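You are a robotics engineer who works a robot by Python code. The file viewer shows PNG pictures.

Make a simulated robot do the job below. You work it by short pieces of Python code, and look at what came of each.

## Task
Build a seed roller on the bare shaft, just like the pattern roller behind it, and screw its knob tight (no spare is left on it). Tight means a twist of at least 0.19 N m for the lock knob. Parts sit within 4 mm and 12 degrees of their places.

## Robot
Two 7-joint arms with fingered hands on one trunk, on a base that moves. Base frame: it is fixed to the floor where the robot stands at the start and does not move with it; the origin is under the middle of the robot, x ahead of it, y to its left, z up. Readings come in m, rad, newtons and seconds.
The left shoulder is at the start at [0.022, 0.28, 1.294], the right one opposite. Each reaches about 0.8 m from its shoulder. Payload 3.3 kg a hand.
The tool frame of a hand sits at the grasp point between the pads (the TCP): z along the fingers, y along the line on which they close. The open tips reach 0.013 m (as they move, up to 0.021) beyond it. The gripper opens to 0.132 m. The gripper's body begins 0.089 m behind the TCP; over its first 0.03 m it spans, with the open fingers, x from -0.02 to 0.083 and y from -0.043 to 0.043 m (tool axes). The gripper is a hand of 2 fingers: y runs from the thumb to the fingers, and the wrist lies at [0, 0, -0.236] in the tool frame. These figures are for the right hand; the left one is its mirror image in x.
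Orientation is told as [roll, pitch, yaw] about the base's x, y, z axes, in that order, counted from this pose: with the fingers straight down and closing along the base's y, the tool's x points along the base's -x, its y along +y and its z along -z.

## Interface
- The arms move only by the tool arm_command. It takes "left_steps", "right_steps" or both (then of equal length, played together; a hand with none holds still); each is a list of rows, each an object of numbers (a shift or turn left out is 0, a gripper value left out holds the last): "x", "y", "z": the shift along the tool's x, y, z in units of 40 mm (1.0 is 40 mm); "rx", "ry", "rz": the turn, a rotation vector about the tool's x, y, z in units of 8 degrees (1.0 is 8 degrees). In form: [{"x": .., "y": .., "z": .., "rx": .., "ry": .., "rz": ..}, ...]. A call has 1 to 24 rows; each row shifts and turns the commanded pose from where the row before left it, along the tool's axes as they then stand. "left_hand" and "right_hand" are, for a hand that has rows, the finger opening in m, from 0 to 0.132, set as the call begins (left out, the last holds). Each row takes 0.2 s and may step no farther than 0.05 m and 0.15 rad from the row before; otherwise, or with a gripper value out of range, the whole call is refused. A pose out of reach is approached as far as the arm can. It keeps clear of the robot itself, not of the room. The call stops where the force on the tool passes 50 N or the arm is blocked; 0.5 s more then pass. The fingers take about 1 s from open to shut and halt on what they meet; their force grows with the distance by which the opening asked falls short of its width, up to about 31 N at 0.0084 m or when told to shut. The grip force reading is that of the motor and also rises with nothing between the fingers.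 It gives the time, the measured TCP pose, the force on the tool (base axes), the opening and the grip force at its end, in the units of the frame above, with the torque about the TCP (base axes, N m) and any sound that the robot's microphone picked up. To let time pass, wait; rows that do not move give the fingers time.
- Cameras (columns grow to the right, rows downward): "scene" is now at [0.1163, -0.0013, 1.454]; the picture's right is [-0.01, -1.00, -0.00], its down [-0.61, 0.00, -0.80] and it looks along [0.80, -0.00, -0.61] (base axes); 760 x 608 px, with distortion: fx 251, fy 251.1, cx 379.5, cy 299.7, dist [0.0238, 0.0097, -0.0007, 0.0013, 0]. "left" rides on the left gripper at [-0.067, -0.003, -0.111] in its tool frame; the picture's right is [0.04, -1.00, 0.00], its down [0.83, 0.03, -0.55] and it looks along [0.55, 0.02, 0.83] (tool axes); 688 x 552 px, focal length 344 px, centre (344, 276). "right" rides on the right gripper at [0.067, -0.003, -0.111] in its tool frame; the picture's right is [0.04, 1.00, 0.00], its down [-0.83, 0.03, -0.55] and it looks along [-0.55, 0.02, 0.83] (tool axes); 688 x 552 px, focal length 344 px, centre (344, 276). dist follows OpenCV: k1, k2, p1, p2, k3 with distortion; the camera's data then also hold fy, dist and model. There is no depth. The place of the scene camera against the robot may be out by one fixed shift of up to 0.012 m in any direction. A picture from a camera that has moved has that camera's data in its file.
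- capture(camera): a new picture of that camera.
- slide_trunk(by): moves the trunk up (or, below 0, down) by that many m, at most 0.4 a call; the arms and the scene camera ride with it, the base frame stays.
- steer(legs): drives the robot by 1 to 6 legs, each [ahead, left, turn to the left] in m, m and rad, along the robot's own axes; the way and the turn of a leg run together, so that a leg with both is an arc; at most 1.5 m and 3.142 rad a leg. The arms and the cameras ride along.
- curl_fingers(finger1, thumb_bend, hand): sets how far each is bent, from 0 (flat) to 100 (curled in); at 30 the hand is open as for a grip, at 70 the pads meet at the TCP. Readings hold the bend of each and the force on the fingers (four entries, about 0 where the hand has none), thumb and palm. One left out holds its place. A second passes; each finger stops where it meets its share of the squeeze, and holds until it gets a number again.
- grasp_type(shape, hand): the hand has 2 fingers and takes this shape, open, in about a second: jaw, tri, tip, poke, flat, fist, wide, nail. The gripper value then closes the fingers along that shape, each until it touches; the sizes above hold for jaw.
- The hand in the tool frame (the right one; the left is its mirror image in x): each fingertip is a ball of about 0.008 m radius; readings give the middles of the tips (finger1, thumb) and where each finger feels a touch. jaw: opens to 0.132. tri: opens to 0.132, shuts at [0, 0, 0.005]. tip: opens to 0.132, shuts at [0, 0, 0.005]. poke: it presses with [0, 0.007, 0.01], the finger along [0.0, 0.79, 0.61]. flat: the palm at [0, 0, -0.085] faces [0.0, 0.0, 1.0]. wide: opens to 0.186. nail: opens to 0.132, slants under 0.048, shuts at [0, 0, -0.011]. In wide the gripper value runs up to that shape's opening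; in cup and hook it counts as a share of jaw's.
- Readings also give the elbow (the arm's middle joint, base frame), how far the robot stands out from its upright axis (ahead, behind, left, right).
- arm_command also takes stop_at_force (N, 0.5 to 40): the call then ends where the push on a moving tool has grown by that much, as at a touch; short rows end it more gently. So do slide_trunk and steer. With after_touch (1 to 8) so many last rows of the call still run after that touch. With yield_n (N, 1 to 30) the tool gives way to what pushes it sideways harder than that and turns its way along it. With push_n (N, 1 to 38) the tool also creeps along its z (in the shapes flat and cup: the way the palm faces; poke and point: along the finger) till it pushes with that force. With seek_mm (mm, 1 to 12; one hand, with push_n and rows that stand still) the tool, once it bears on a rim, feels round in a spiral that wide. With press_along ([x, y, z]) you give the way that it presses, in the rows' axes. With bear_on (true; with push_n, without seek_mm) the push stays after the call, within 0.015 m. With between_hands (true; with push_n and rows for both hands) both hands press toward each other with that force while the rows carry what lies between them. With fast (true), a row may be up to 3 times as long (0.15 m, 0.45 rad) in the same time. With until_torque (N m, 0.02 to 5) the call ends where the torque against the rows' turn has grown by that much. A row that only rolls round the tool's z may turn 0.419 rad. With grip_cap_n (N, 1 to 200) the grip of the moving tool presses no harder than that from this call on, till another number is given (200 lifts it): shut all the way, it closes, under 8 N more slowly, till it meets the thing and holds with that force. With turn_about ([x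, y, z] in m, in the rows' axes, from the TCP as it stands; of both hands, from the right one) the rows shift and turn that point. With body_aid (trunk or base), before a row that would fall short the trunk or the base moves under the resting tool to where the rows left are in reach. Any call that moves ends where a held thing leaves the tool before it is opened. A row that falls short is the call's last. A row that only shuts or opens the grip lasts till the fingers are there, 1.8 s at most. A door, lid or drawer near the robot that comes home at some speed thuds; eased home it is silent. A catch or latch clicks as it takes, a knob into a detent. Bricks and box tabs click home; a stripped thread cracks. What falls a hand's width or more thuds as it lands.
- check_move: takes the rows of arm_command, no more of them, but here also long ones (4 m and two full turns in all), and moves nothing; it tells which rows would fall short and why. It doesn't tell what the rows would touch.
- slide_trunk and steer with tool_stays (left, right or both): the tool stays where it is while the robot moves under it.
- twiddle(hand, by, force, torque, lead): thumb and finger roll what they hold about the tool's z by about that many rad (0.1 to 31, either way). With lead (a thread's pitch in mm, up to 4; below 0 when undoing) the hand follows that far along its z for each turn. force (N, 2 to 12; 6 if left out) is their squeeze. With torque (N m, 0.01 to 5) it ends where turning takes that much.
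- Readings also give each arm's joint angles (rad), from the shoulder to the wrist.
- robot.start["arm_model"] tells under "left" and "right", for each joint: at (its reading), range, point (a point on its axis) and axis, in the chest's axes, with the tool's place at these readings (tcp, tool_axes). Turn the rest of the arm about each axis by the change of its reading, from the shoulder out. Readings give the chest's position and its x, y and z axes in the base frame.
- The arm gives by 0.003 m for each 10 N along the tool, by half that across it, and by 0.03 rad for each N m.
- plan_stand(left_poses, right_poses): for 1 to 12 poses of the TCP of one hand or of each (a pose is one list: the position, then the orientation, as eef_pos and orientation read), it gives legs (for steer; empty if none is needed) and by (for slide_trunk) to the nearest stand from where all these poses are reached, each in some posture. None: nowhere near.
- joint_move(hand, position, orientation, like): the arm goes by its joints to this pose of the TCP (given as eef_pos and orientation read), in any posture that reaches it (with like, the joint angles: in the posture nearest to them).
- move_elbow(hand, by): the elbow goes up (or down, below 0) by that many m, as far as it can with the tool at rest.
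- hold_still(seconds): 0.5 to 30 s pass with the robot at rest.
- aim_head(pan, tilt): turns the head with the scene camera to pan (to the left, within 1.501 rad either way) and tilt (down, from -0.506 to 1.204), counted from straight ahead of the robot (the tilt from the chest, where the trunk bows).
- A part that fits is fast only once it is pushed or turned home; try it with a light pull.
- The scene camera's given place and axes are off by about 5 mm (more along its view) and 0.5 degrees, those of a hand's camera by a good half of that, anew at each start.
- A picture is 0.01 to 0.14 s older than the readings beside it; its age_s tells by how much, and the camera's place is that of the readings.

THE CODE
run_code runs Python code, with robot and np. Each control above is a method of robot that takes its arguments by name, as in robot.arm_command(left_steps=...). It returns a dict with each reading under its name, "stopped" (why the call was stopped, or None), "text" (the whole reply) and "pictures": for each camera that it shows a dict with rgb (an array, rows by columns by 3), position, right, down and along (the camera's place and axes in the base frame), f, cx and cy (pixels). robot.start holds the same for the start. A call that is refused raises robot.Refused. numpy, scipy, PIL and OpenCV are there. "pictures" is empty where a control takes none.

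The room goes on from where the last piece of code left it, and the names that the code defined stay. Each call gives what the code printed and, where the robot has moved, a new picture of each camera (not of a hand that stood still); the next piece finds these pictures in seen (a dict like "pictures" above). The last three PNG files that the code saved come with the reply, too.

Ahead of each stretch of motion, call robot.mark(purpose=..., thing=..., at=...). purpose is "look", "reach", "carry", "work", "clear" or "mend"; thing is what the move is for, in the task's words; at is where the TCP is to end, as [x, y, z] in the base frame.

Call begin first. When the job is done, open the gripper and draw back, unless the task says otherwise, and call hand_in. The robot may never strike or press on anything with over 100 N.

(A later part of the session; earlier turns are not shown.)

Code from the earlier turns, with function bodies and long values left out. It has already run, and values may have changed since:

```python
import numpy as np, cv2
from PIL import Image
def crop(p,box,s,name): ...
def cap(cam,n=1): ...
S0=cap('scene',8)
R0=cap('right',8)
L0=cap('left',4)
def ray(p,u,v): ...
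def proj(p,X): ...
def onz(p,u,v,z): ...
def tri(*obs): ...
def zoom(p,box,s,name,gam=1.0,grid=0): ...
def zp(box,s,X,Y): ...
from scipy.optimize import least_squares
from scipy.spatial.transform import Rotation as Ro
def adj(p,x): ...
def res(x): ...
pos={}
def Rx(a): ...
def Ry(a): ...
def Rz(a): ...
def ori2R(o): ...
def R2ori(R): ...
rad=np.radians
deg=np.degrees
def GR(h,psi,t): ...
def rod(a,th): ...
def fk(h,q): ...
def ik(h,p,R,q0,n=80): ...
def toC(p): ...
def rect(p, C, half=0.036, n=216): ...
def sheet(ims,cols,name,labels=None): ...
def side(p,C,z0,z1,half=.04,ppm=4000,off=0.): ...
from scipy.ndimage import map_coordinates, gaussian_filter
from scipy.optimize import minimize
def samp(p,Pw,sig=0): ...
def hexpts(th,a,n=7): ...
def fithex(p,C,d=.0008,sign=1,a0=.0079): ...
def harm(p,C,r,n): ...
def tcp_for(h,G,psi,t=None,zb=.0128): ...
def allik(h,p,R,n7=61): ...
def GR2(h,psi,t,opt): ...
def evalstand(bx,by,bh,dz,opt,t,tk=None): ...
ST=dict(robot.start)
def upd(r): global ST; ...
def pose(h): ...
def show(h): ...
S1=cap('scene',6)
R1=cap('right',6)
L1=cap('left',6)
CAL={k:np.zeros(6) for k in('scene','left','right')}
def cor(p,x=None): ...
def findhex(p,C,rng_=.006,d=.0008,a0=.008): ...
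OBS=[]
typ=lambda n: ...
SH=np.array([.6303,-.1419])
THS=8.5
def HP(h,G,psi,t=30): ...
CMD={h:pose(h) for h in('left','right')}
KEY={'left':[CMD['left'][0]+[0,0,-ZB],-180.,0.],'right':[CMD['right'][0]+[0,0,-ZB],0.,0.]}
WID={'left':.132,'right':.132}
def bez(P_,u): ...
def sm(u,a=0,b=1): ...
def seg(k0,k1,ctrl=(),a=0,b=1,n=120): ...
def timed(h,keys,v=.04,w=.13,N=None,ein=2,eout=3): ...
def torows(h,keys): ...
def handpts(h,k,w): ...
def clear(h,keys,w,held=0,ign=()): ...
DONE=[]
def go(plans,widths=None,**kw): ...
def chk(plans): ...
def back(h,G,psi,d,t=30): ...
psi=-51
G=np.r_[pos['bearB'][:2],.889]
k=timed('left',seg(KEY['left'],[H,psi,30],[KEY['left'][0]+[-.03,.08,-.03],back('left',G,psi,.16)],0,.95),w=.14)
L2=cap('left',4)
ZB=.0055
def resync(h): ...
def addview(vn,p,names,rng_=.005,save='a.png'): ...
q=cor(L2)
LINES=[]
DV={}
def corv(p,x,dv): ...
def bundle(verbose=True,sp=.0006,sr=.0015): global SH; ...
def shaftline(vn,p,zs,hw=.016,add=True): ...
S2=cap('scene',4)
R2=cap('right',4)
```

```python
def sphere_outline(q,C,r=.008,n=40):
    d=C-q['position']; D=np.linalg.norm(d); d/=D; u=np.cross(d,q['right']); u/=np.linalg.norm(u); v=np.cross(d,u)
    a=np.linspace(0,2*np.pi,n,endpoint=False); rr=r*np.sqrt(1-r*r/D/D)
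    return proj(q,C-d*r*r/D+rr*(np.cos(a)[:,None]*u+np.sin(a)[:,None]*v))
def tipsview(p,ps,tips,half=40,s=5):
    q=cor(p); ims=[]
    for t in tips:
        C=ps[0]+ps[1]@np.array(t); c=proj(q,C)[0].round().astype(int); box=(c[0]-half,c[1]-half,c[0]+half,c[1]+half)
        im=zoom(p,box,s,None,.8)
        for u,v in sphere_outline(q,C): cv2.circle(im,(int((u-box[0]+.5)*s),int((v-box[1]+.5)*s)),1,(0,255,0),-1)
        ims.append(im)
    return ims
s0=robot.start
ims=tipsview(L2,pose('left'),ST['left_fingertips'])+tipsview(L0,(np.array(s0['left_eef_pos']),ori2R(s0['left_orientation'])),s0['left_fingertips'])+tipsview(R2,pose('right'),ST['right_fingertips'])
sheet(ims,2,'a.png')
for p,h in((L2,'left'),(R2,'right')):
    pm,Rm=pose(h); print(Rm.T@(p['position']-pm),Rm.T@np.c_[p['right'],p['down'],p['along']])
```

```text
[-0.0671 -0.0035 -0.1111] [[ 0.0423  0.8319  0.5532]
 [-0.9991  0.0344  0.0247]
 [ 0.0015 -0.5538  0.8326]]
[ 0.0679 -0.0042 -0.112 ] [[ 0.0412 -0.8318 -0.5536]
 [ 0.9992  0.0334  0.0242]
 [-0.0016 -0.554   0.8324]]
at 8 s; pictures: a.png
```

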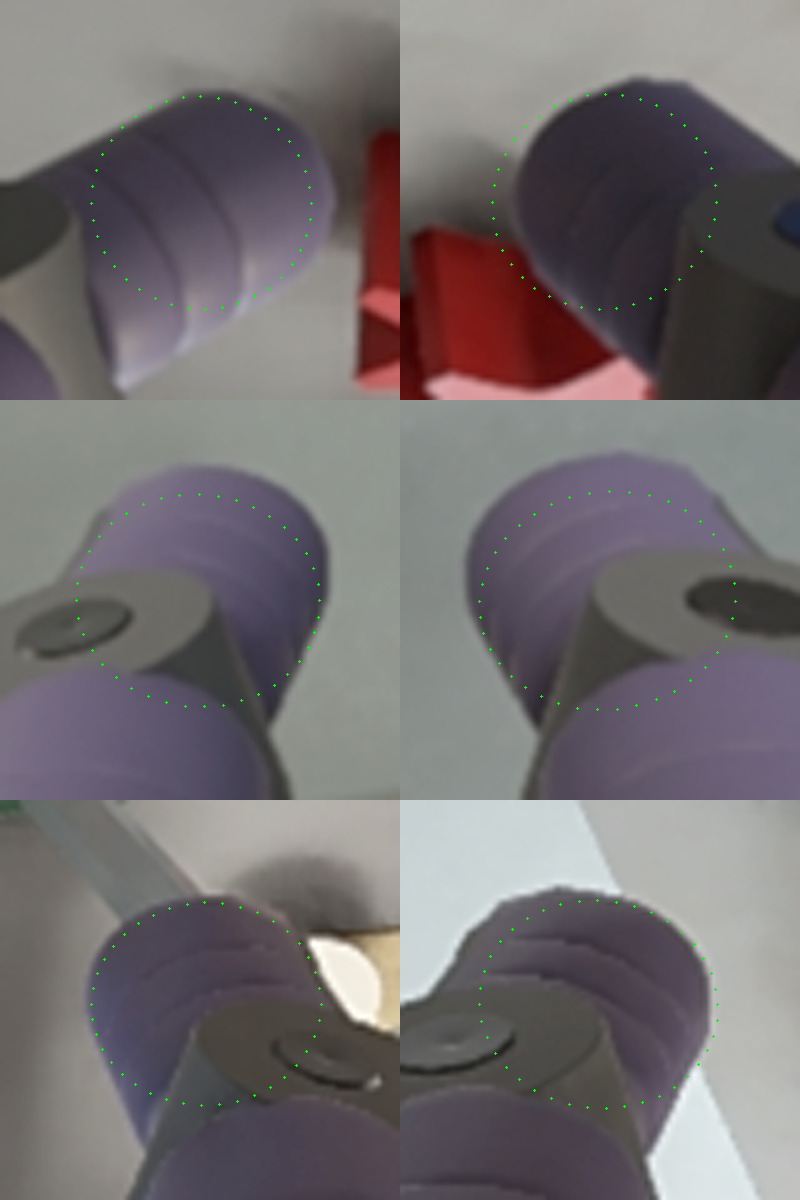

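```python
for a,b in((S0,S1),(R0,R1),(L0,L1),(S1,S2),(R1,R2)):
    Ba=np.c_[a['right'],a['down'],a['along']]; Bb=np.c_[b['right'],b['down'],b['along']]
    print(a['cam'],b['position']-a['position'],Ro.from_matrix(Bb@Ba.T).as_rotvec())
for i in range(3):
    r=robot.capture(camera='left'); print(r['pictures']['left']['position'],r.get('left_eef_pos'),r.get('left_ft_force'),r['time'] if 'time' in r else None)
print(r['text']); print(L0['position'],R0['position'],R2['position'])
```

```text
scene [ 0.1612 -0.1437 -0.0001] [0.0004 0.0005 0.0001]
right [ 0.161  -0.1444  0.0001] [ 0.0003  0.0023 -0.0024]
left [ 0.1595 -0.1424  0.0001] [-0.0016  0.0013  0.0006]
scene [-0.0017  0.0031 -0.0017] [-0.002  -0.001   0.0001]
right [-0.0006  0.0021  0.0004] [-0.0028 -0.002   0.0021]
[0.4134 0.1998 1.0086] None None None
[0.4134 0.1998 1.0086] None None None
[0.4134 0.1998 1.0086] None None None
taken
[0.458  0.1215 1.3725] [ 0.2824 -0.2157  1.3963] [ 0.4428 -0.358   1.3968]
at 8 s; pictures: none, as the robot has not moved
```

```python
def orth(B): U,_,Vt=np.linalg.svd(B); return U@Vt
XR=orth(np.array([[.0415,-.8322,-.553],[.9991,.0337,.0246],[-.0018,-.5535,.8328]]))
XM={'right':(np.array([.0675,-.0031,-.1111]),XR),'left':(np.array([-.0675,-.0031,-.1111]),orth(np.array([[.0415,.8322,.553],[-.9991,.0337,.0246],[.0018,-.5535,.8328]])))}
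XS={'left':[],'right':[]}
def cam2tool(p,h):
    B=orth(np.c_[p['right'],p['down'],p['along']]); R=B@XM[h][1].T; return np.array(p['position'])-R@XM[h][0],R
def rmean(A,B,w): return Ro.from_rotvec(w*Ro.from_matrix(B@A.T).as_rotvec()).as_matrix()@A
def meas(h,p):
    pm,Rm=pose(h); pc,Rc=cam2tool(p,h)
    XS[h].append(np.r_[Rm.T@(pc-pm),Ro.from_matrix(Rm.T@Rc).as_rotvec()])
    return (pm+pc)/2,rmean(Rm,Rc,.5)
VAR={'left':[.0004**2,.0008**2],'right':[.0004**2,.0008**2]}
def setest(h,p,R):
    CMD[h]=(p,R); z=R[:,2]; y=R[:,1]*(1 if h=='right' else -1)
    ps=deg(np.arctan2(-y[0],y[1])); ps=(ps-KEY[h][1]+180)%360-180+KEY[h][1]
    KEY[h]=[p+z*ZB,ps,deg(np.arctan2(z[0]*np.cos(rad(ps))+z[1]*np.sin(rad(ps)),-z[2]))]
setest('left',*meas('left',L2)); setest('right',*meas('right',R2)); print(KEY)
LOG=[]
def fuse(h,r,pred=None,dist=0,ang=0):
    pic=r['pictures'].get(h) or robot.capture(camera=h)['pictures'][h]
    pm,Rm=meas(h,pic)
    if pred is None: setest(h,pm,Rm); VAR[h]=[.0004**2,.0008**2]; return np.zeros(3),np.zeros(3)
    e=pm-pred[0]; er=Ro.from_matrix(Rm@pred[1].T).as_rotvec()
    v=VAR[h][0]+.00015**2+(.006*dist)**2; vr=VAR[h][1]+.0004**2+(.004*ang)**2+(.01*dist)**2
    if np.abs(e).max()>3*np.sqrt(v+.0004**2): v=1
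    if np.abs(er).max()>3*np.sqrt(vr+.0008**2): vr=1
    g=v/(v+.0004**2); gr=vr/(vr+.0008**2)
    setest(h,pred[0]+g*e,rmean(pred[1],Rm,gr)); VAR[h]=[v*(1-g),vr*(1-gr)]
    return e,er
def go(plans,widths=None,extra=None,**kw):
    args={}
    for h,keys in plans.items():
        args[h+'_steps']=torows(h,keys)+(extra or [])
        if widths and h in widths: args[h+'_hand']=float(widths[h]); WID[h]=widths[h]
    r=upd(robot.arm_command(**args,**kw))
    for h,keys in plans.items():
        p,R=HP(h,*keys[-1]); d=np.linalg.norm(p-CMD[h][0]); an=Ro.from_matrix(R@CMD[h][1].T).magnitude()
        KEY[h][1]=keys[-1][1]
        e,er=fuse(h,r,(p,R) if r['stopped'] is None and not extra else None,d,an); LOG.append((h,p,d,e,er))
        print('%s t=%.1f stop=%s err %s %s G %s psi %.1f t %.1f F %s M %s w %.4f gf %s q %s'%(h,r['time'],r['stopped'],(e*1e3).round(1),deg(er).round(2),KEY[h][0],KEY[h][1],KEY[h][2],r[h+'_ft_force'],r[h+'_moment'],r[h+'_gripper_width'],r[h+'_grip_force'],np.round(r[h+'_joint angles'],2)))
    for l in r['text'].split('\n'):
        if any(w in l.lower() for w in('sound','heard','click','thud','short','crack','touch')): print('   >>',l)
    return r
def pic(h,n=3):
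    p=cap(h,n); p['cam']=h
    if h!='scene':
        P_,R=CMD[h]; p['position']=P_+R@XM[h][0]; p['right'],p['down'],p['along']=(R@XM[h][1]).T; p['tcp']=P_.copy(); p['R']=R.copy()
    return p
def row(h,dw):
    d=CMD[h][1].T@np.array(dw)/.04; return dict(x=float(d[0]),y=float(d[1]),z=float(d[2]))
G=np.r_[pos['bearB'][:2],.8915]; psi=-48.5
k=timed('left',seg(KEY['left'],[G,psi,30],[G+[0,0,.025]]),v=.008,ein=1,eout=2)
k+=[[G-[0,0,.0008*i],psi,30] for i in range(1,11)]
print(len(k),clear('left',k,.06,ign=['bearB']))
r=go({'left':k},extra=[row('left',[0,0,.0012])],stop_at_force=2,after_touch=1)
print(r['text'][:600])
```

```text
{'left': [array([0.4843, 0.1069, 0.9416]), np.float64(-50.955678602003445), np.float64(30.148162981224043)], 'right': [array([ 0.5103, -0.3546,  1.2797]), np.float64(-0.011243836984618838), np.float64(-0.09535467816963161)]}
19 {'blueA': 0.019, 'table': -0.005}
left t=12.1 stop=None err [0. 0. 0.] [0. 0. 0.] G [0.5    0.0852 0.8905] psi -48.7 t 29.9 F [-0.4, 0.2, -0.1] M [0.0, 0.01, 0.0] w 0.0603 gf 0.1 q [ 1.5   1.03 -2.17  2.19 -0.45 -0.45 -0.04]
   >> a touch in row 14; it went on from row 20
time: 12.1
left_eef_pos: [0.4974, 0.0883, 0.8952]
left_orientation: [0.003, 0.521, 2.293]
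left_ft_force: [-0.4, 0.2, -0.1]
left_moment: [0.0, 0.01, 0.0]
left_gripper_width: 0.0603
left_grip_force: 0.1
left_shape: jaw
left_bend: [52.0, 52.0]
left_finger forces: [0.1, 0.1, 0.1, 0.0, 0.0, 0.1]
left_fingertips: [[-0.0005, 0.0383, 0.0054], [0.0001, -0.0385, 0.0057]]
left_joint angles: [1.501, 1.033, -2.169, 2.194, -0.452, -0.449, -0.037]
left_elbow: [0.3512, 0.3736, 1.2634]
right_eef_pos: [0.5105, -0.354, 1.2847]
right_orientation: [-0.002, 0.002, 0.0]
right_ft_force: [-0.5, -0.4, 0.3]
right_moment
at 12 s; pictures: scene, left
```

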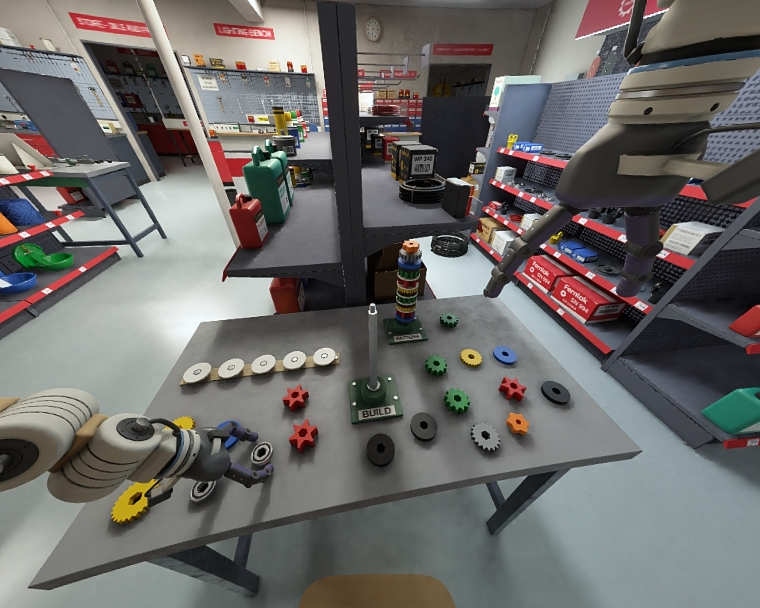

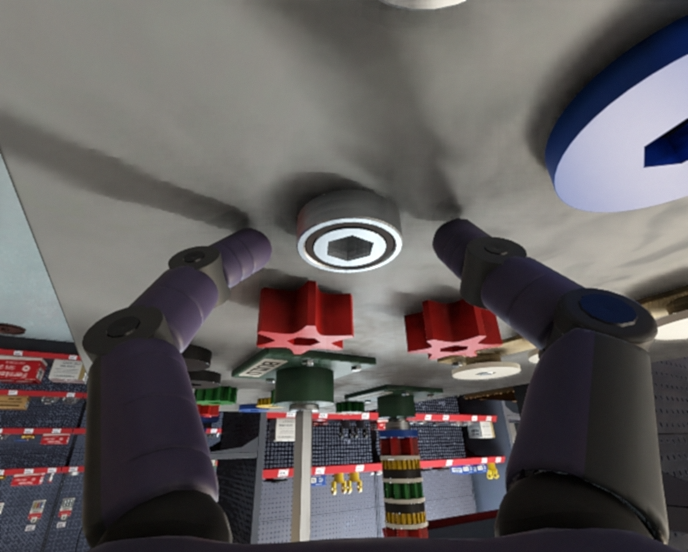

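```python
RAD=dict(bear=.0195,blue=.0305,black=.028,w=.031,red=.029,green=.029,yel=.030,grey=.029,knob=.021)
THK=dict(bear=.012,blue=.010,black=.012,w=.006,red=.025,green=.020,yel=.012,grey=.012,knob=.018)
AH=.008
def partframe(x,C0):
    return np.array(C0)+x[:3]*1e-3, Ro.from_rotvec([rad(x[3]),rad(x[4]),0]).as_matrix()@Rz(rad(x[5]))
def model_pts(t,a=AH,r=None,circ=True):
    Pp,N=hexpts(0,a,9); kind=np.zeros(len(Pp),int)
    if circ:
        an=np.linspace(0,2*np.pi,72,endpoint=False); n_=np.c_[np.cos(an),np.sin(an),0*an]
        Pp=np.vstack([Pp,n_*(r or RAD[t])]); N=np.vstack([N,n_]); kind=np.r_[kind,np.ones(72,int)]
    return Pp,N,kind
def edgefit(q,C0,th0,t,circ=True,sz=.5,st=.3,sa=.02,sr=.02,search=(5,3,2),draw=None,verbose=True):
    im=gaussian_filter(q['rgb'].astype(float),(.6,.6,0)); im=np.sqrt(im+8)
    x=np.array([0,0,0,0,0,th0,AH*1e3,RAD[t]*1e3],float)
    def pts(x):
        C,R=partframe(x,C0); Pp,N,kind=model_pts(t,x[6]*1e-3,x[7]*1e-3,circ)
        uv=proj(q,C+Pp@R.T); T=np.cross(N,[0,0,1]); tv=proj(q,C+(Pp+1e-4*T)@R.T)-uv; tv/=np.linalg.norm(tv,axis=1)[:,None]
        return uv,np.c_[-tv[:,1],tv[:,0]],kind
    for S_ in search:
        uv,n_,kind=pts(x); s_=np.arange(-S_,S_+.01,.25)
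        U=uv[:,None]+s_[None,:,None]*n_[:,None]
        f=lambda U:np.stack([map_coordinates(im[:,:,c],[U[...,1],U[...,0]],order=1,mode='nearest') for c in range(3)],-1)
        g=np.linalg.norm(f(U+.6*n_[:,None])-f(U-.6*n_[:,None]),axis=2)
        j=(g*np.exp(-.5*(s_/(S_*1.2))**2)).argmax(1); gm=g[np.arange(len(j)),j]
        wgt=np.maximum(g-.7*gm[:,None],0)*(np.abs(s_[None]-s_[j][:,None])<1.3); off=(wgt*s_).sum(1)/np.maximum(wgt.sum(1),1e-9)
        ok=(j>0)&(j<len(s_)-1)&(gm>.35)&(uv[:,0]>3)&(uv[:,0]<684)&(uv[:,1]>3)&(uv[:,1]<548); E=uv+off[:,None]*n_; w=np.minimum(gm/1.5,1)*ok
        def rs(x):
            return np.r_[w*((pts(x)[0]-E)*n_).sum(1)/.5,x[2]/sz,x[3]/st,x[4]/st,(x[6]-AH*1e3)/sa,(x[7]-RAD[t]*1e3)/sr]
        s1=least_squares(lambda x:(lambda r:np.r_[np.sign(r[:-5])*np.sqrt(np.log1p(r[:-5]**2)),r[-5:]])(rs(x)),x); x=s1.x
    C,R=partframe(x,C0); e=((pts(x)[0]-E)*n_).sum(1)
    if verbose: print(t,'C',C,'d',x[:3].round(2),'tilt',x[3:5].round(1),'th %.1f a %.2f r %.2f'%(x[5]%60,x[6],x[7]),'med|e| %.2f'%np.median(np.abs(e[ok])),'n',ok.sum())
    if draw:
        uv=pts(x)[0]; c=proj(q,C)[0].astype(int); hw=int(np.abs(proj(q,C+np.outer([1,-1],q['right'])*RAD[t])[:,0]-c[0]).max())+14
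        box=(max(c[0]-hw,0),max(c[1]-int(hw*.9),0),min(c[0]+hw,688),min(c[1]+int(hw*.7),552)); sc=max(3,int(700/(2*hw))); z=zoom(q,box,sc,None,.7)
        for u,v in uv: cv2.circle(z,(int((u-box[0]+.5)*sc),int((v-box[1]+.5)*sc)),1,(0,255,0),-1)
        Pp,N,kind=model_pts(t,x[6]*1e-3,x[7]*1e-3,True)
        for u,v in proj(q,C+(Pp[kind==1]-[0,0,THK[t]])@R.T): cv2.circle(z,(int((u-box[0]+.5)*sc),int((v-box[1]+.5)*sc)),1,(255,0,255),-1)
        Image.fromarray(z).save(draw)
    return C,R,x
L3=pic('left'); L2['tcp']=cam2tool(L2,'left')[0]
addview('L3',L3,['bearB'],save=None); shaftline('L3',L3,[.95,.98,1.01])
nm=bundle()
q=corv(L3,CAL['left'],DV['L3']); _=edgefit(q,pos['bearB'],5,'bear',sz=.01,sa=1,sr=2,draw='a.png')
q=corv(L2,CAL['left'],DV['L2']); _=edgefit(q,pos['bearB'],5,'bear',sz=.01,sa=1,sr=2)
_=edgefit(q,pos['blueA'],47,'blue',sz=.01,sa=1,sr=2,draw='b.png')
```

```text
bearB [-1.  -0.3  0. ] th 5.5 a 8.22 sc 104
L3 [(0.95, -1.0, 15.6, 15.8, 7.8), (0.98, 6.65, 15.9, 15.8, 3.7), (1.01, -1.25, 16.5, 15.8, 3.4)]
scene [5.  5.  2.5 0.3 8.2 1.2] +- [1.3 2.1 2.3 2.8 2.2 1.9]
left [-1.4  1.8  4.7 -3.7 -0.6  3.7] +- [0.9 1.9 1.8 2.9 2.3 2.1]
right [ 1.9 -0.8 -0.  -2.2  0.2 -1.6] +- [1.2 1.5 2.5 2.4 2.  2.1]
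SH [ 0.6284 -0.1395] +- [1.18 0.85] z {'bear': np.float64(0.891), 'black': np.float64(0.8909), 'blue': np.float64(0.8887), 'green': np.float64(0.8987), 'grey': np.float64(0.8908), 'red': np.float64(0.904), 'yel': np.float64(0.8913)} +- 2.44 cost 43.8
R1 13 rms 0.07 dv [ 0.1  0.3 -0.2 -0.  -0.4  1.2] [] [-0.09 -0.3 ]
L0 2 rms 0.06 dv [-0.3 -0.  -0.  -0.1  0.9  0. ] [] []
L1 11 rms 0.1 dv [ 0.3  0.1  0.2 -0.  -0.5 -1. ] [] []
S0 17 rms 0.08 dv [ 0.   0.  -0.   0.   0.1  0.2] [] [ 0.07 -0.42]
S1 17 rms 0.09 dv [ 0.  -0.1 -0.  -0.2 -0.   0. ] [] [ 0.23  0.15 -0.13]
L2 4 rms 0.13 dv [-0.2 -0.4 -0.2 -0.2  0.1  0.8] [] [-0.1  -0.37 -0.09]
S2 9 rms 0.1 dv [-0.   0.   0.1  0.1 -0.1 -0.5] [] []
L3 1 rms 0.09 dv [ 0.3  0.2  0.1  0.  -0.1 -0.3] [] [-0.32  7.33 -0.56]
bear C [0.5008 0.0859 0.891 ] d [-0.    0.05  0.  ] tilt [-0.2  0.1] th 4.6 a 8.12 r 19.52 med|e| 0.14 n 123
bear C [0.5007 0.0861 0.891 ] d [-0.06  0.19 -0.  ] tilt [ 0.2 -0. ] th 4.9 a 8.10 r 17.03 med|e| 0.17 n 126
blue C [0.5382 0.1771 0.8887] d [-0.1  -0.04 -0.  ] tilt [-0.1 -0.1] th 46.9 a 8.18 r 29.95 med|e| 0.11 n 125
at 12 s; pictures: a.png, b.png
```

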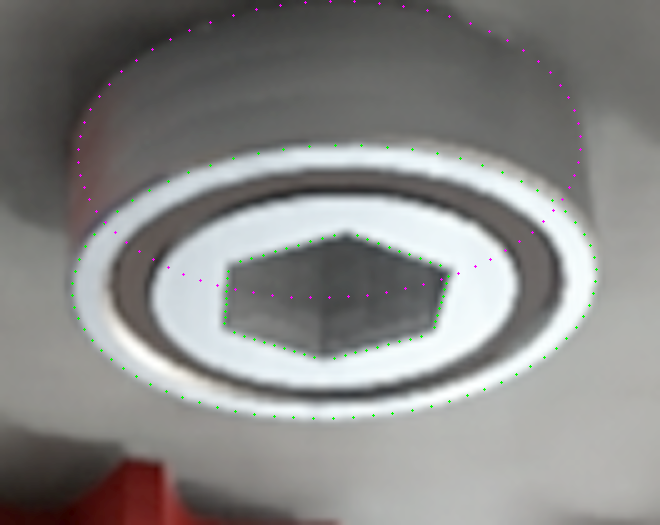

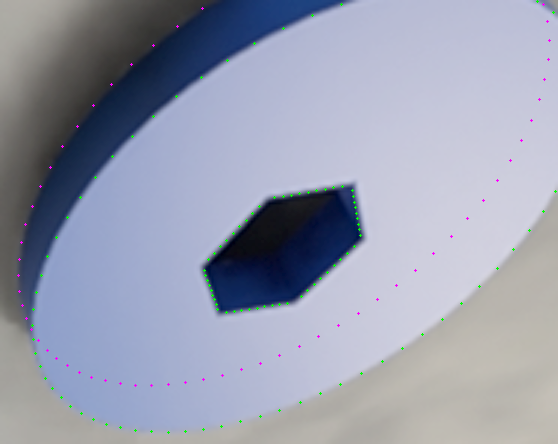

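```python
LINES.pop(-2)
import inspect
PRI={'bear':(.8937,.0006)}
def bundle(verbose=True,sp=.00045,sr=.001,last=6):
    global SH
    nm=sorted({o['n'] for o in OBS}); ty=sorted({typ(n) for n in nm}); cams=['scene','left','right']
    byv={}
    for o in OBS: byv.setdefault(o['v'],dict(p=o['p'],o=[],l=[]))['o'].append(o)
    for o in LINES: byv.setdefault(o['v'],dict(p=o['p'],o=[],l=[]))['l'].append(o)
    vs=list(byv); i1=18+2*len(nm); i2=i1+len(ty); i3=i2+2
    x0=np.r_[np.concatenate([CAL[c] for c in cams]),np.concatenate([pos[n][:2] for n in nm]),[np.mean([pos[n][2] for n in nm if typ(n)==t]) for t in ty],SH,np.concatenate([DV.get(v,np.zeros(6)) for v in vs])]
    def un(x):
        return {c:x[6*i:6*i+6] for i,c in enumerate(cams)},{n:np.r_[x[18+2*i:20+2*i],x[i1+ty.index(typ(n))]] for i,n in enumerate(nm)},x[i2:i3],{v:x[i3+6*i:i3+6*i+6] for i,v in enumerate(vs)}
    def lres(q,sh,ls):
        out=[]
        for l in ls:
            o,d=ray(q,*l['uv']); n_=np.array([-d[1],d[0]])/np.hypot(*d[:2]); out.append((o[:2]-sh)@n_)
        return np.array(out)
    def rs(x):
        cal,ps,sh,dv=un(x); r=[]
        for v,b in byv.items():
            p=b['p']; q=corv(p,cal[p['cam']],dv[v]); os_=b['o']
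            if os_:
                X=np.array([ps[o['n']] for o in os_]); dist=np.linalg.norm(X-q['position'],axis=1)
                sg=np.hypot(.2,.0001*q['f']/dist)
                r+=list(((proj(q,X)-[o['uv'] for o in os_])/sg[:,None]).ravel())
            if b['l']: r+=list(lres(q,sh,b['l'])/np.hypot(.00015,.3/q['f']*np.linalg.norm(q['position'][:2]-sh)))
            r+=list(dv[v]/np.array([sp]*3+[sr]*3)/(1 if 'R' in p else 1.3))
        r+=list(cal['scene']/np.array([.008,.008,.01,.008,.008,.008]))
        for c in('left','right'): r+=list(cal[c]/np.array([.0025,.0025,.004,.004,.004,.004]))
        for t,(z,sg) in PRI.items(): r.append((x[i1+ty.index(t)]-z)/sg)
        for h,uv,mid in GRIPS:
            q=cor(dict(position=XM[h][0],right=XM[h][1][:,0],down=XM[h][1][:,1],along=XM[h][1][:,2],f=344.1,cx=344,cy=276),cal[h])
            o,d=ray(q,*uv); r.append(((o+d*.133)[1]-mid)/.0004)
        return np.array(r)
    s_=least_squares(rs,x0,x_scale=.002,loss='soft_l1',f_scale=2); cal,ps,sh,dv=un(s_.x)
    CAL.update(cal); pos.update(ps); SH=sh.copy(); DV.update(dv)
    if verbose:
        sd=np.sqrt(np.diag(np.linalg.inv(s_.jac.T@s_.jac)))
        for i,c in enumerate(cams): print(c,(cal[c]*1e3).round(1),'+-',(sd[6*i:6*i+6]*1e3).round(1))
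        print('SH',SH,'+-',(sd[i2:i3]*1e3).round(2),'z',{a:float(b) for a,b in zip(ty,s_.x[i1:i2].round(4))},'+-',(sd[i1]*1e3).round(2),'cost',round(s_.cost,1))
        for v,b in list(byv.items())[-last:]:
            q=corv(b['p'],cal[b['p']['cam']],dv[v]); os_=b['o']
            e=np.array([proj(q,pos[o['n']])[0]-o['uv'] for o in os_]) if os_ else np.zeros((1,2))
            print(v,len(os_),'rms',np.sqrt((e**2).mean()).round(2),'dv',(dv[v]*1e3).round(1),[(o['n'],k.round(1)) for o,k in zip(os_,e) if np.abs(k).max()>1.2],(lres(q,sh,b['l'])*1e3).round(2))
    return nm
GRIPS=[]
nm=bundle(); ZT=.8817
C,R_,x=edgefit(cor(L3),pos['bearB'],5,'bear',sz=.01,sa=1,sr=2)
d=C-KEY['left'][0]; print('part top minus grip centre, along/left/up mm',(Rz(rad(KEY['left'][1])).T@d*1e3).round(1))
print(np.mean(XS['left'],0)*1e3)
```

```text
scene [4.6 3.9 0.4 0.5 8.3 1.3] +- [1.1 1.4 1.4 2.2 2.  1.7]
left [-1.8  3.6  3.2 -4.8 -0.2  4.1] +- [0.7 0.8 1.  2.5 2.  1.8]
right [ 2.6 -0.4 -2.5 -2.5 -0.  -1.5] +- [1.1 1.2 1.4 2.  1.8 2. ]
SH [ 0.6272 -0.1392] +- [0.83 0.66] z {'bear': 0.8936, 'black': 0.8936, 'blue': 0.8913, 'green': 0.9014, 'grey': 0.8935, 'red': 0.9066, 'yel': 0.8939} +- 0.59 cost 24.1
L1 11 rms 0.09 dv [ 0.3  0.1  0.2  0.  -0.4 -1.1] [] []
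S0 17 rms 0.08 dv [ 0.1  0.  -0.1 -0.   0.1  0.2] [] [ 0.12 -0.37]
S1 17 rms 0.09 dv [-0.  -0.1 -0.  -0.1 -0.   0.1] [] [ 0.25  0.16 -0.13]
L2 4 rms 0.11 dv [-0.4 -0.4 -0.2 -0.1 -0.   0.5] [] [-0.01 -0.31 -0.08]
S2 9 rms 0.09 dv [-0.1  0.1  0.1  0.1 -0.1 -0.5] [] []
L3 1 rms 0.03 dv [ 0.3  0.1  0.1 -0.1  0.1  0.2] [] [ 0.09 -0.17]
bear C [0.4994 0.0862 0.8936] d [-0.4   0.07  0.  ] tilt [-0.2  0. ] th 4.6 a 8.08 r 19.43 med|e| 0.14 n 123
part top minus grip centre, along/left/up mm [-1.2  0.3  3.1]
[ 1.3931 -0.0963  0.5771  0.6495  0.5696  1.0754]
at 12 s; pictures: none, as the robot has not moved
```

```python
def toolcam(p,h):
    q=dict(p); q['position']=XM[h][0]; q['right'],q['down'],q['along']=XM[h][1].T; return cor(q)
def shut(h,force=15,G=None):
    k=list(KEY[h])
    return go({h:[k]},{h:0.},grip_cap_n=force)
r=shut('left'); print(r['left_fingertips'],r['left_finger forces'],[ (k_,r[k_]) for k_ in r if 'touch' in k_])
RAD['bear']=.01943; AH=.00808; RAD['blue']=.0298
L4=pic('left')
C,R_,x=edgefit(cor(L4),pos['bearB'],5,'bear',sz=1,st=5,draw='a.png')
print((Rz(rad(KEY['left'][1])).T@(C-KEY['left'][0])*1e3).round(1))
```

```text
left t=12.8 stop=None err [0.4 0.6 0.5] [-0.07  0.09 -0.08] G [0.5002 0.0855 0.8908] psi -48.8 t 29.9 F [0.7, 0.3, 0.3] M [-0.01, 0.01, -0.03] w 0.0450 gf 0.0 q [ 1.5   1.03 -2.17  2.2  -0.45 -0.45 -0.04]
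[[-0.0002, 0.0309, 0.0048], [-0.0003, -0.0314, 0.005]] [0.1, 0.1, 0.0, 0.0, 0.1, 0.0] []
bear C [0.5004 0.0869 0.8938] d [0.61 0.73 0.2 ] tilt [-0.3 -0.1] th 4.8 a 8.08 r 19.43 med|e| 0.15 n 123
[-0.9  1.1  3. ]
at 13 s; pictures: scene, left, a.png
```

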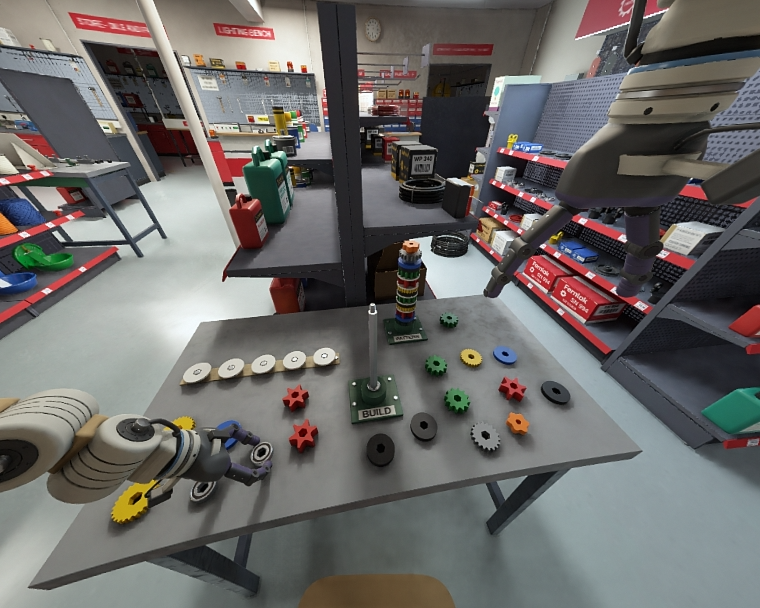

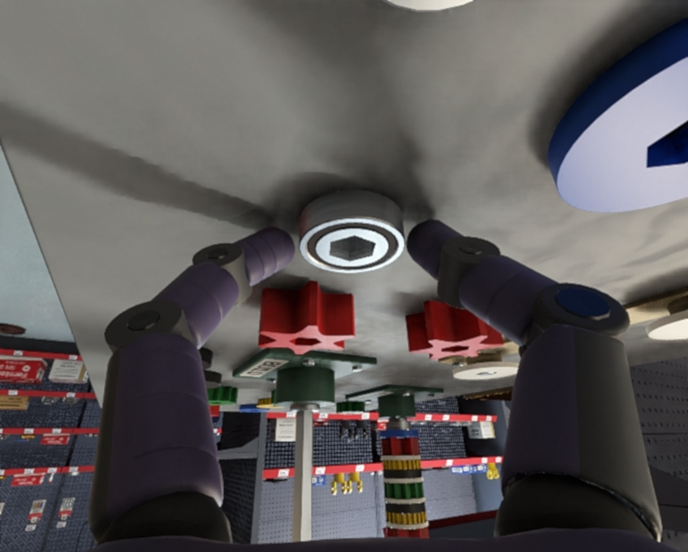

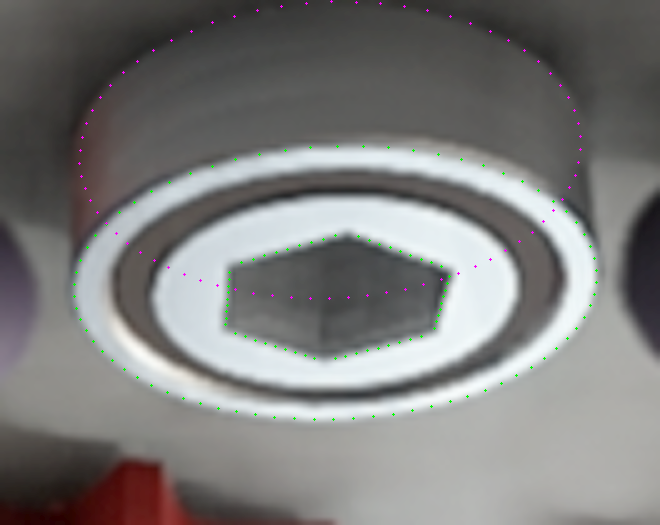

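```python
def grip(h,w,n=1,**kw):
    r=upd(robot.arm_command(**{h+'_steps':[dict(x=0,y=0,z=0)]*n,h+'_hand':float(w)},**kw)); WID[h]=w
    e,er=fuse(h,r,CMD[h])
    print(h,'t=%.1f'%r['time'],r['stopped'],'err',(e*1e3).round(1),'w',r[h+'_gripper_width'],'gf',r[h+'_grip_force'],'F',r[h+'_ft_force'],'tips',r[h+'_fingertips'],r[h+'_finger forces'])
    return r
r=grip('left',0.,grip_cap_n=15); print(r['text'][:900])
L4=pic('left')
C,R_,x=edgefit(cor(L4),pos['bearB'],5,'bear',sz=1,st=5,draw='a.png')
print((Rz(rad(KEY['left'][1])).T@(C-KEY['left'][0])*1e3).round(1))
```

```text
left t=13.7 None err [ 0.3  0.4 -0. ] w 0.0357 gf 15.4 F [0.0, 0.6, -0.1] tips [[0.0004, 0.0245, 0.0055], [-0.0002, -0.0242, 0.0044]] [13.5, 0.0, 0.1, 0.0, 13.7, 0.0]
time: 13.7
left_eef_pos: [0.4987, 0.0892, 0.8961]
left_orientation: [0.003, 0.522, 2.292]
left_ft_force: [0.0, 0.6, -0.1]
left_mean force: [0.01, 0.14, 0.53]
left_moment: [0.0, -0.03, 0.01]
left_gripper_width: 0.0357
left_grip_force: 15.4
left_shape: jaw
left_bend: [60.0, 59.0]
left_finger forces: [13.5, 0.0, 0.1, 0.0, 13.7, 0.0]
left_fingertips: [[0.0004, 0.0245, 0.0055], [-0.0002, -0.0242, 0.0044]]
left_touch: [[0.0002, 0.0197, 0.005], [0.0004, -0.02, 0.0042]]
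left_joint angles: [1.497, 1.033, -2.169, 2.196, -0.45, -0.452, -0.037]
left_elbow: [0.3512, 0.3736, 1.2634]
right_eef_pos: [0.5105, -0.354, 1.2847]
right_orientation: [-0.002, 0.002, 0.0]
right_ft_force: [-0.1, -0.1, 0.0]
right_mean force: [-0.21, 0.07, -0.43]
right_moment: [0.01, 0.0, -0.02]
right_gripper_width: 0.1321
right_grip_force: 0.0
right_shape: jaw
right_bend: [30.0, 30.0]
right_finger forces: [0.0, 0.0, 0.0, 0.1, 0.0,
bear C [0.4997 0.0874 0.8947] d [-0.18  1.26  1.1 ] tilt [-0.2  0.5] th 5.1 a 8.07 r 19.43 med|e| 0.16 n 113
[-1.8  0.6  3.9]
at 14 s; pictures: scene, left, a.png
```

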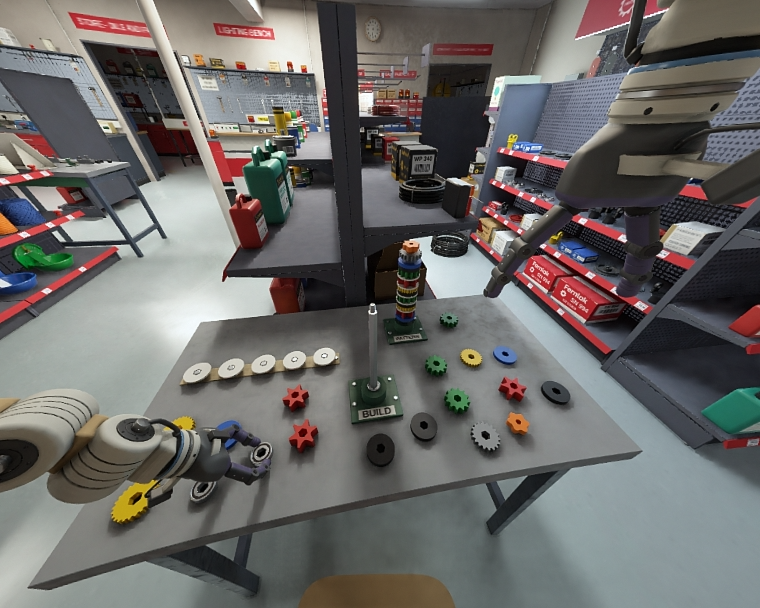

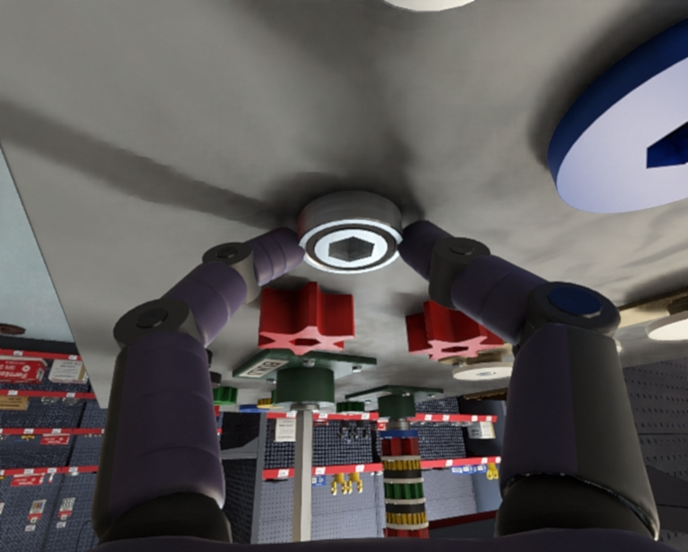

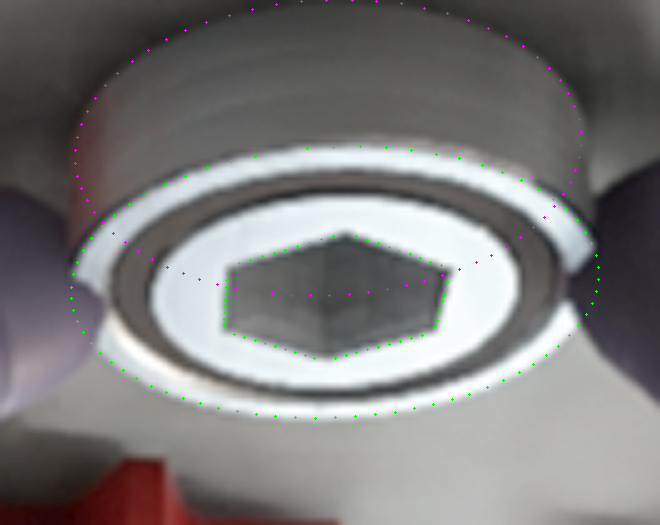

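```python
ZTIP=1.172; ZSH=1.155; STACK=[.9265]
def dirv(psi): return np.array([np.cos(rad(psi)),np.sin(rad(psi)),0])
def carrykeys(h,H,psi,t=30,v=.035):
    G=KEY[h][0]; up=np.array([0,0,1.])
    return timed(h,seg(KEY[h],[H,psi,t],[G+up*.14,np.r_[G[:2]*.6+(H-dirv(psi)*.08)[:2]*.4,H[2]+.01],H-dirv(psi)*.045+up*.012],.1,.9),v=v,ein=3,eout=4)
psi=KEY['left'][1]+THS-5.0; H=np.r_[SH,1.205]+Rz(rad(psi))@np.array([.0016,-.0006,0])
k=carrykeys('left',H,psi); print(len(k),clear('left',k[2:],.04,.02,['bearB'])); 
robot.mark(purpose='carry',thing='first bearing',at=[float(v) for v in HP('left',np.r_[SH,.936],psi)[0]])
r=go({'left':k}); DONE.append('bearB')
L5=pic('left'); S5=pic('scene')
C,R_,x=edgefit(cor(L5),KEY['left'][0]+Rz(rad(psi))@np.array([-.0018,.0006,.0037]),8.5,'bear',sz=1,st=5,draw='a.png')
print((Rz(rad(KEY['left'][1])).T@(C-KEY['left'][0])*1e3).round(1))
zoom(L5,(280,60,420,290),6,'b.png',.8,10)
```

```text
17 {}
left t=18.3 stop=None err [-1.   1.5 -2.5] [ 0.42 -0.35  0.05] G [ 0.6269 -0.1392  1.2025] psi -45.2 t 30.0 F [-0.1, 0.0, -0.8] M [0.0, 0.03, -0.02] w 0.0357 gf 15.2 q [ 2.24  0.15 -1.82  1.56 -1.    0.31  0.79]
   >> left_touch: [[0.0007, 0.0201, 0.006], [-0.0009, -0.0196, 0.004]]
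bear C [ 0.6265 -0.138   1.2064] d [ 0.4  -0.45  0.14] tilt [ 0.2 -0.1] th 8.9 a 8.07 r 19.43 med|e| 0.20 n 107
[-1.2  0.6  3.8]
at 18 s; pictures: scene, left, a.png, b.png
```

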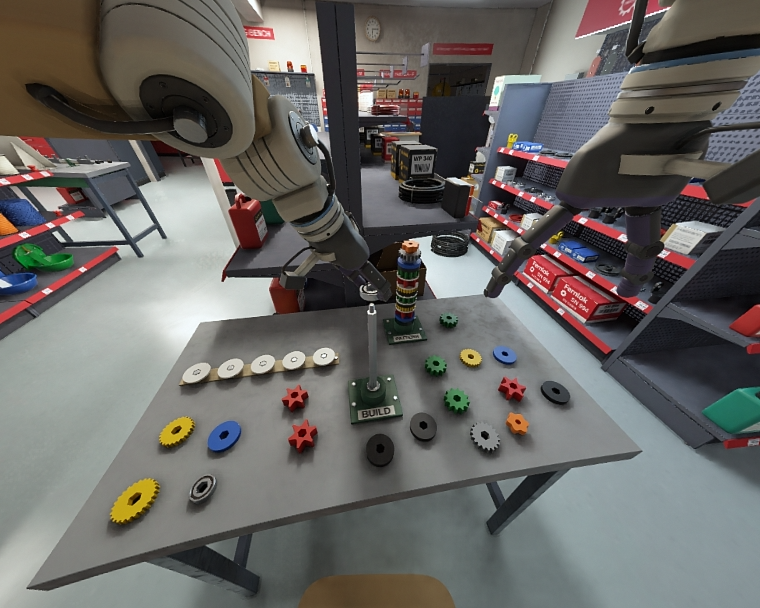

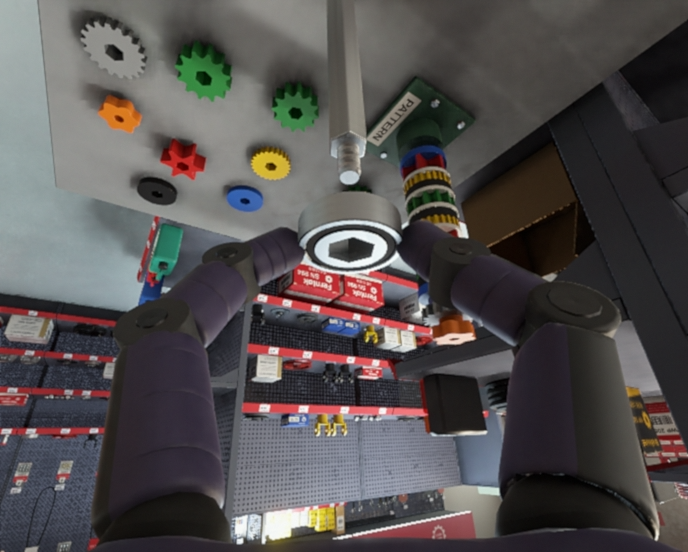

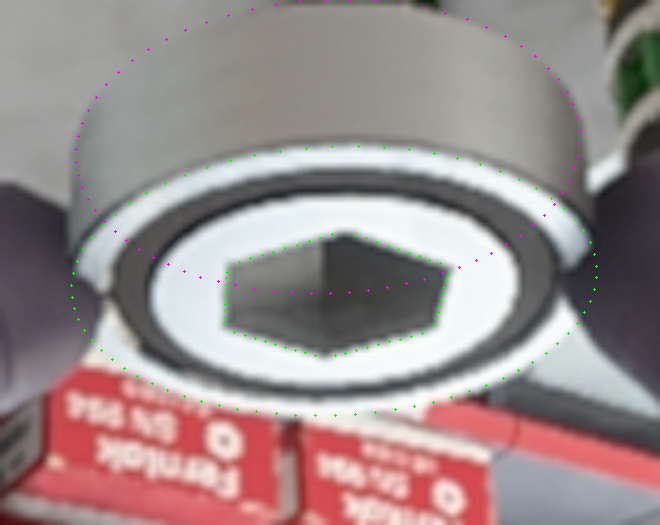

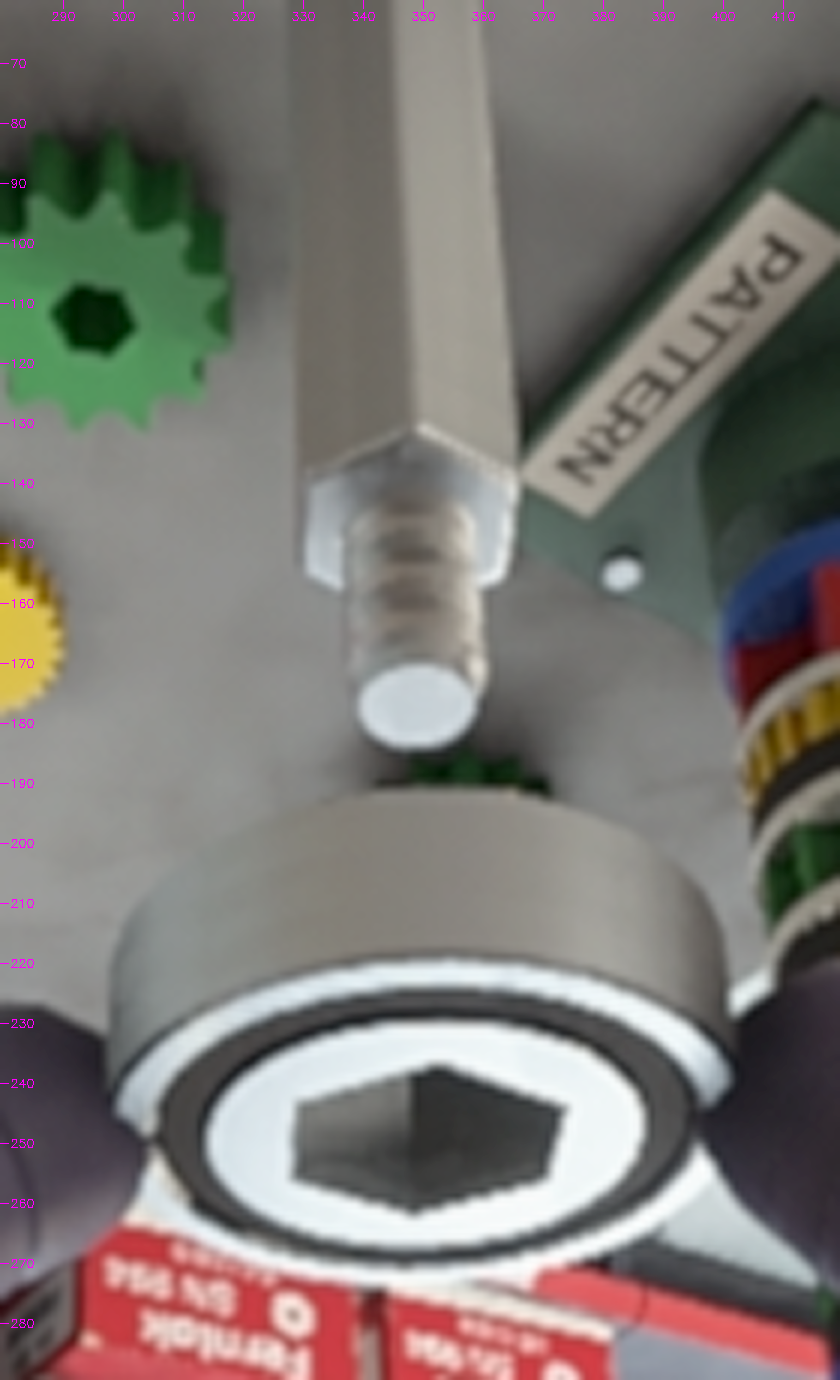

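```python
def fitcirc(q,C,r,d=.0004,sign=-1):
    g=q['rgb'].astype(float).mean(2); an=np.linspace(0,2*np.pi,40,endpoint=False); N=np.c_[np.cos(an),np.sin(an),0*an]
    def sc(x):
        c=np.array(C)+np.r_[x[:2],0]*1e-3
        f=lambda Q:(lambda uv:map_coordinates(g,[uv[:,1],uv[:,0]],order=1,mode='nearest'))(proj(q,Q))
        v=sign*(f(c+(x[2]*1e-3+d)*N)-f(c+(x[2]*1e-3-d)*N)); return -np.mean(np.sign(v)*np.sqrt(np.abs(v)+1))
    g0=min(([a,b,r*1e3] for a in np.arange(-4,4.1,.7) for b in np.arange(-4,4.1,.7)),key=lambda x:sc(np.array(x)))
    b=minimize(sc,g0,method='Nelder-Mead',options=dict(initial_simplex=np.array(g0)+np.vstack([np.zeros(3),np.eye(3)*.3])))
    return np.array(C)+np.r_[b.x[:2],0]*1e-3,b.x[2],-b.fun
addview('L5',L5,['grey','greenA','greenB','redC','yelC','blueB'],save='a.png')
q=cor(L5); Ct,rt,sc_=fitcirc(q,np.r_[SH,ZTIP],.004); print(Ct,rt,sc_,proj(q,Ct))
pos['tip']=np.r_[SH,ZTIP]; DONE.append('tip')
OBS.append(dict(v='L5',p=L5,n='tip',uv=proj(q,Ct)[0]))
for v,p,uv in(('S1',S1,(370.6,305)),('R0',R0,(397,423.5)),('S0',S0,(433.8,261))): OBS.append(dict(v=v,p=p,n='tip',uv=np.array(uv)))
shaftline('L5',L5,[1.07,1.10,1.135])
nm=bundle(); print(pos['tip'])
q=corv(L5,CAL['left'],DV['L5'])
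cs=[zp((280,60),6,X,Y) for X,Y in((304,573),(306,478),(418,426),(519,484),(507,577))]
for z in(1.153,1.155,1.157):
    a=np.array([onz(q,*c,z) for c in cs]); d=np.diff(a,axis=0); print(z,np.linalg.norm(d,axis=1),deg(np.arctan2(d[:,1],d[:,0]))%60,(a[0]+a[3]+a[1]+a[4])/4)
C,R_,x=edgefit(q,C,8.5,'bear',sz=1,st=5); print('bore minus shaft',(C[:2]-SH)*1e3)
zoom(S5,(345,265,400,335),12,'b.png',.8,10)
qs=cor(S5); print(proj(qs,C),proj(qs,pos['tip']))
```

```text
grey [-0.2  0.4  0. ] th 46.4 a 8.05 sc 66
greenA [-0.4  0.3  0. ] th 43.2 a 7.85 sc 44
greenB [-0.7  0.5  0. ] th 29.1 a 7.73 sc 39
redC [-0.2  0.4  0. ] th 50.8 a 7.46 sc 30
yelC [-1.1  0.6  0. ] th 45.5 a 7.50 sc 51
blueB [-0.8  0.5  0. ] th 59.8 a 7.29 sc 34
[ 0.6264 -0.1366  1.172 ] 4.033521379746258 8.793146089350202 [[349.1669 177.4609]]
L5 [(1.07, 0.75, 15.9, 15.8, 2.7), (1.1, 1.3, 16.6, 15.8, 2.3), (1.135, 1.5, 16.6, 15.8, 5.8)]
scene [4.4 4.1 1.1 0.3 8.2 0.6] +- [0.9 1.1 1.2 1.8 1.6 1.4]
left [-2.6  3.6  3.6 -4.5  2.2  4.4] +- [0.5 0.6 0.7 1.2 1.6 1.2]
right [ 3.1  0.4 -1.9 -0.8 -0.3 -2.3] +- [0.9 1.1 1.1 1.8 1.5 1.6]
SH [ 0.6274 -0.1387] +- [0.57 0.46] z {'bear': 0.8936, 'black': 0.8935, 'blue': 0.8913, 'green': 0.9016, 'grey': 0.8935, 'red': 0.9065, 'tip': 1.17, 'yel': 0.8939} +- 0.59 cost 33.4
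S0 18 rms 0.1 dv [ 0.1 -0.2 -0.2  0.  -0.1  0.2] [] [-0.18 -0.64]
S1 18 rms 0.09 dv [-0.   0.   0.  -0.2  0.1  0.1] [] [ 0.1   0.05 -0.2 ]
L2 4 rms 0.13 dv [-0.3 -0.3 -0.3 -0.   0.4  0.8] [] [-0.06 -0.41 -0.23]
S2 9 rms 0.1 dv [-0.1  0.1  0.2  0.1 -0.  -0.4] [] []
L3 1 rms 0.03 dv [ 0.6  0.3  0.1 -0.1  0.2  0.5] [] [ 0.05 -0.29]
L5 7 rms 0.08 dv [-0.3 -0.2  0.2  0.4 -0.6 -0. ] [] [-0.31  0.18  0.31]
[ 0.6277 -0.1389  1.17  ]
1.153 [0.009  0.0091 0.0091 0.0089] [ 9.6967 11.0342  6.8694 10.0674] [ 0.6276 -0.1388  1.153 ]
1.155 [0.0089 0.0089 0.009  0.0088] [ 9.6967 11.0342  6.8694 10.0674] [ 0.6262 -0.1375  1.155 ]
1.157 [0.0087 0.0088 0.0088 0.0086] [ 9.6967 11.0342  6.8694 10.0674] [ 0.6249 -0.1361  1.157 ]
bear C [ 0.6261 -0.1388  1.2064] d [-0.4  -0.82  0.02] tilt [ 0.2 -0.2] th 9.0 a 8.07 r 19.43 med|e| 0.21 n 108
bore minus shaft [-1.3259 -0.048 ]
[[370.6621 287.7642]] [[371.1026 304.0322]]
at 18 s; pictures: a.png, b.png
```

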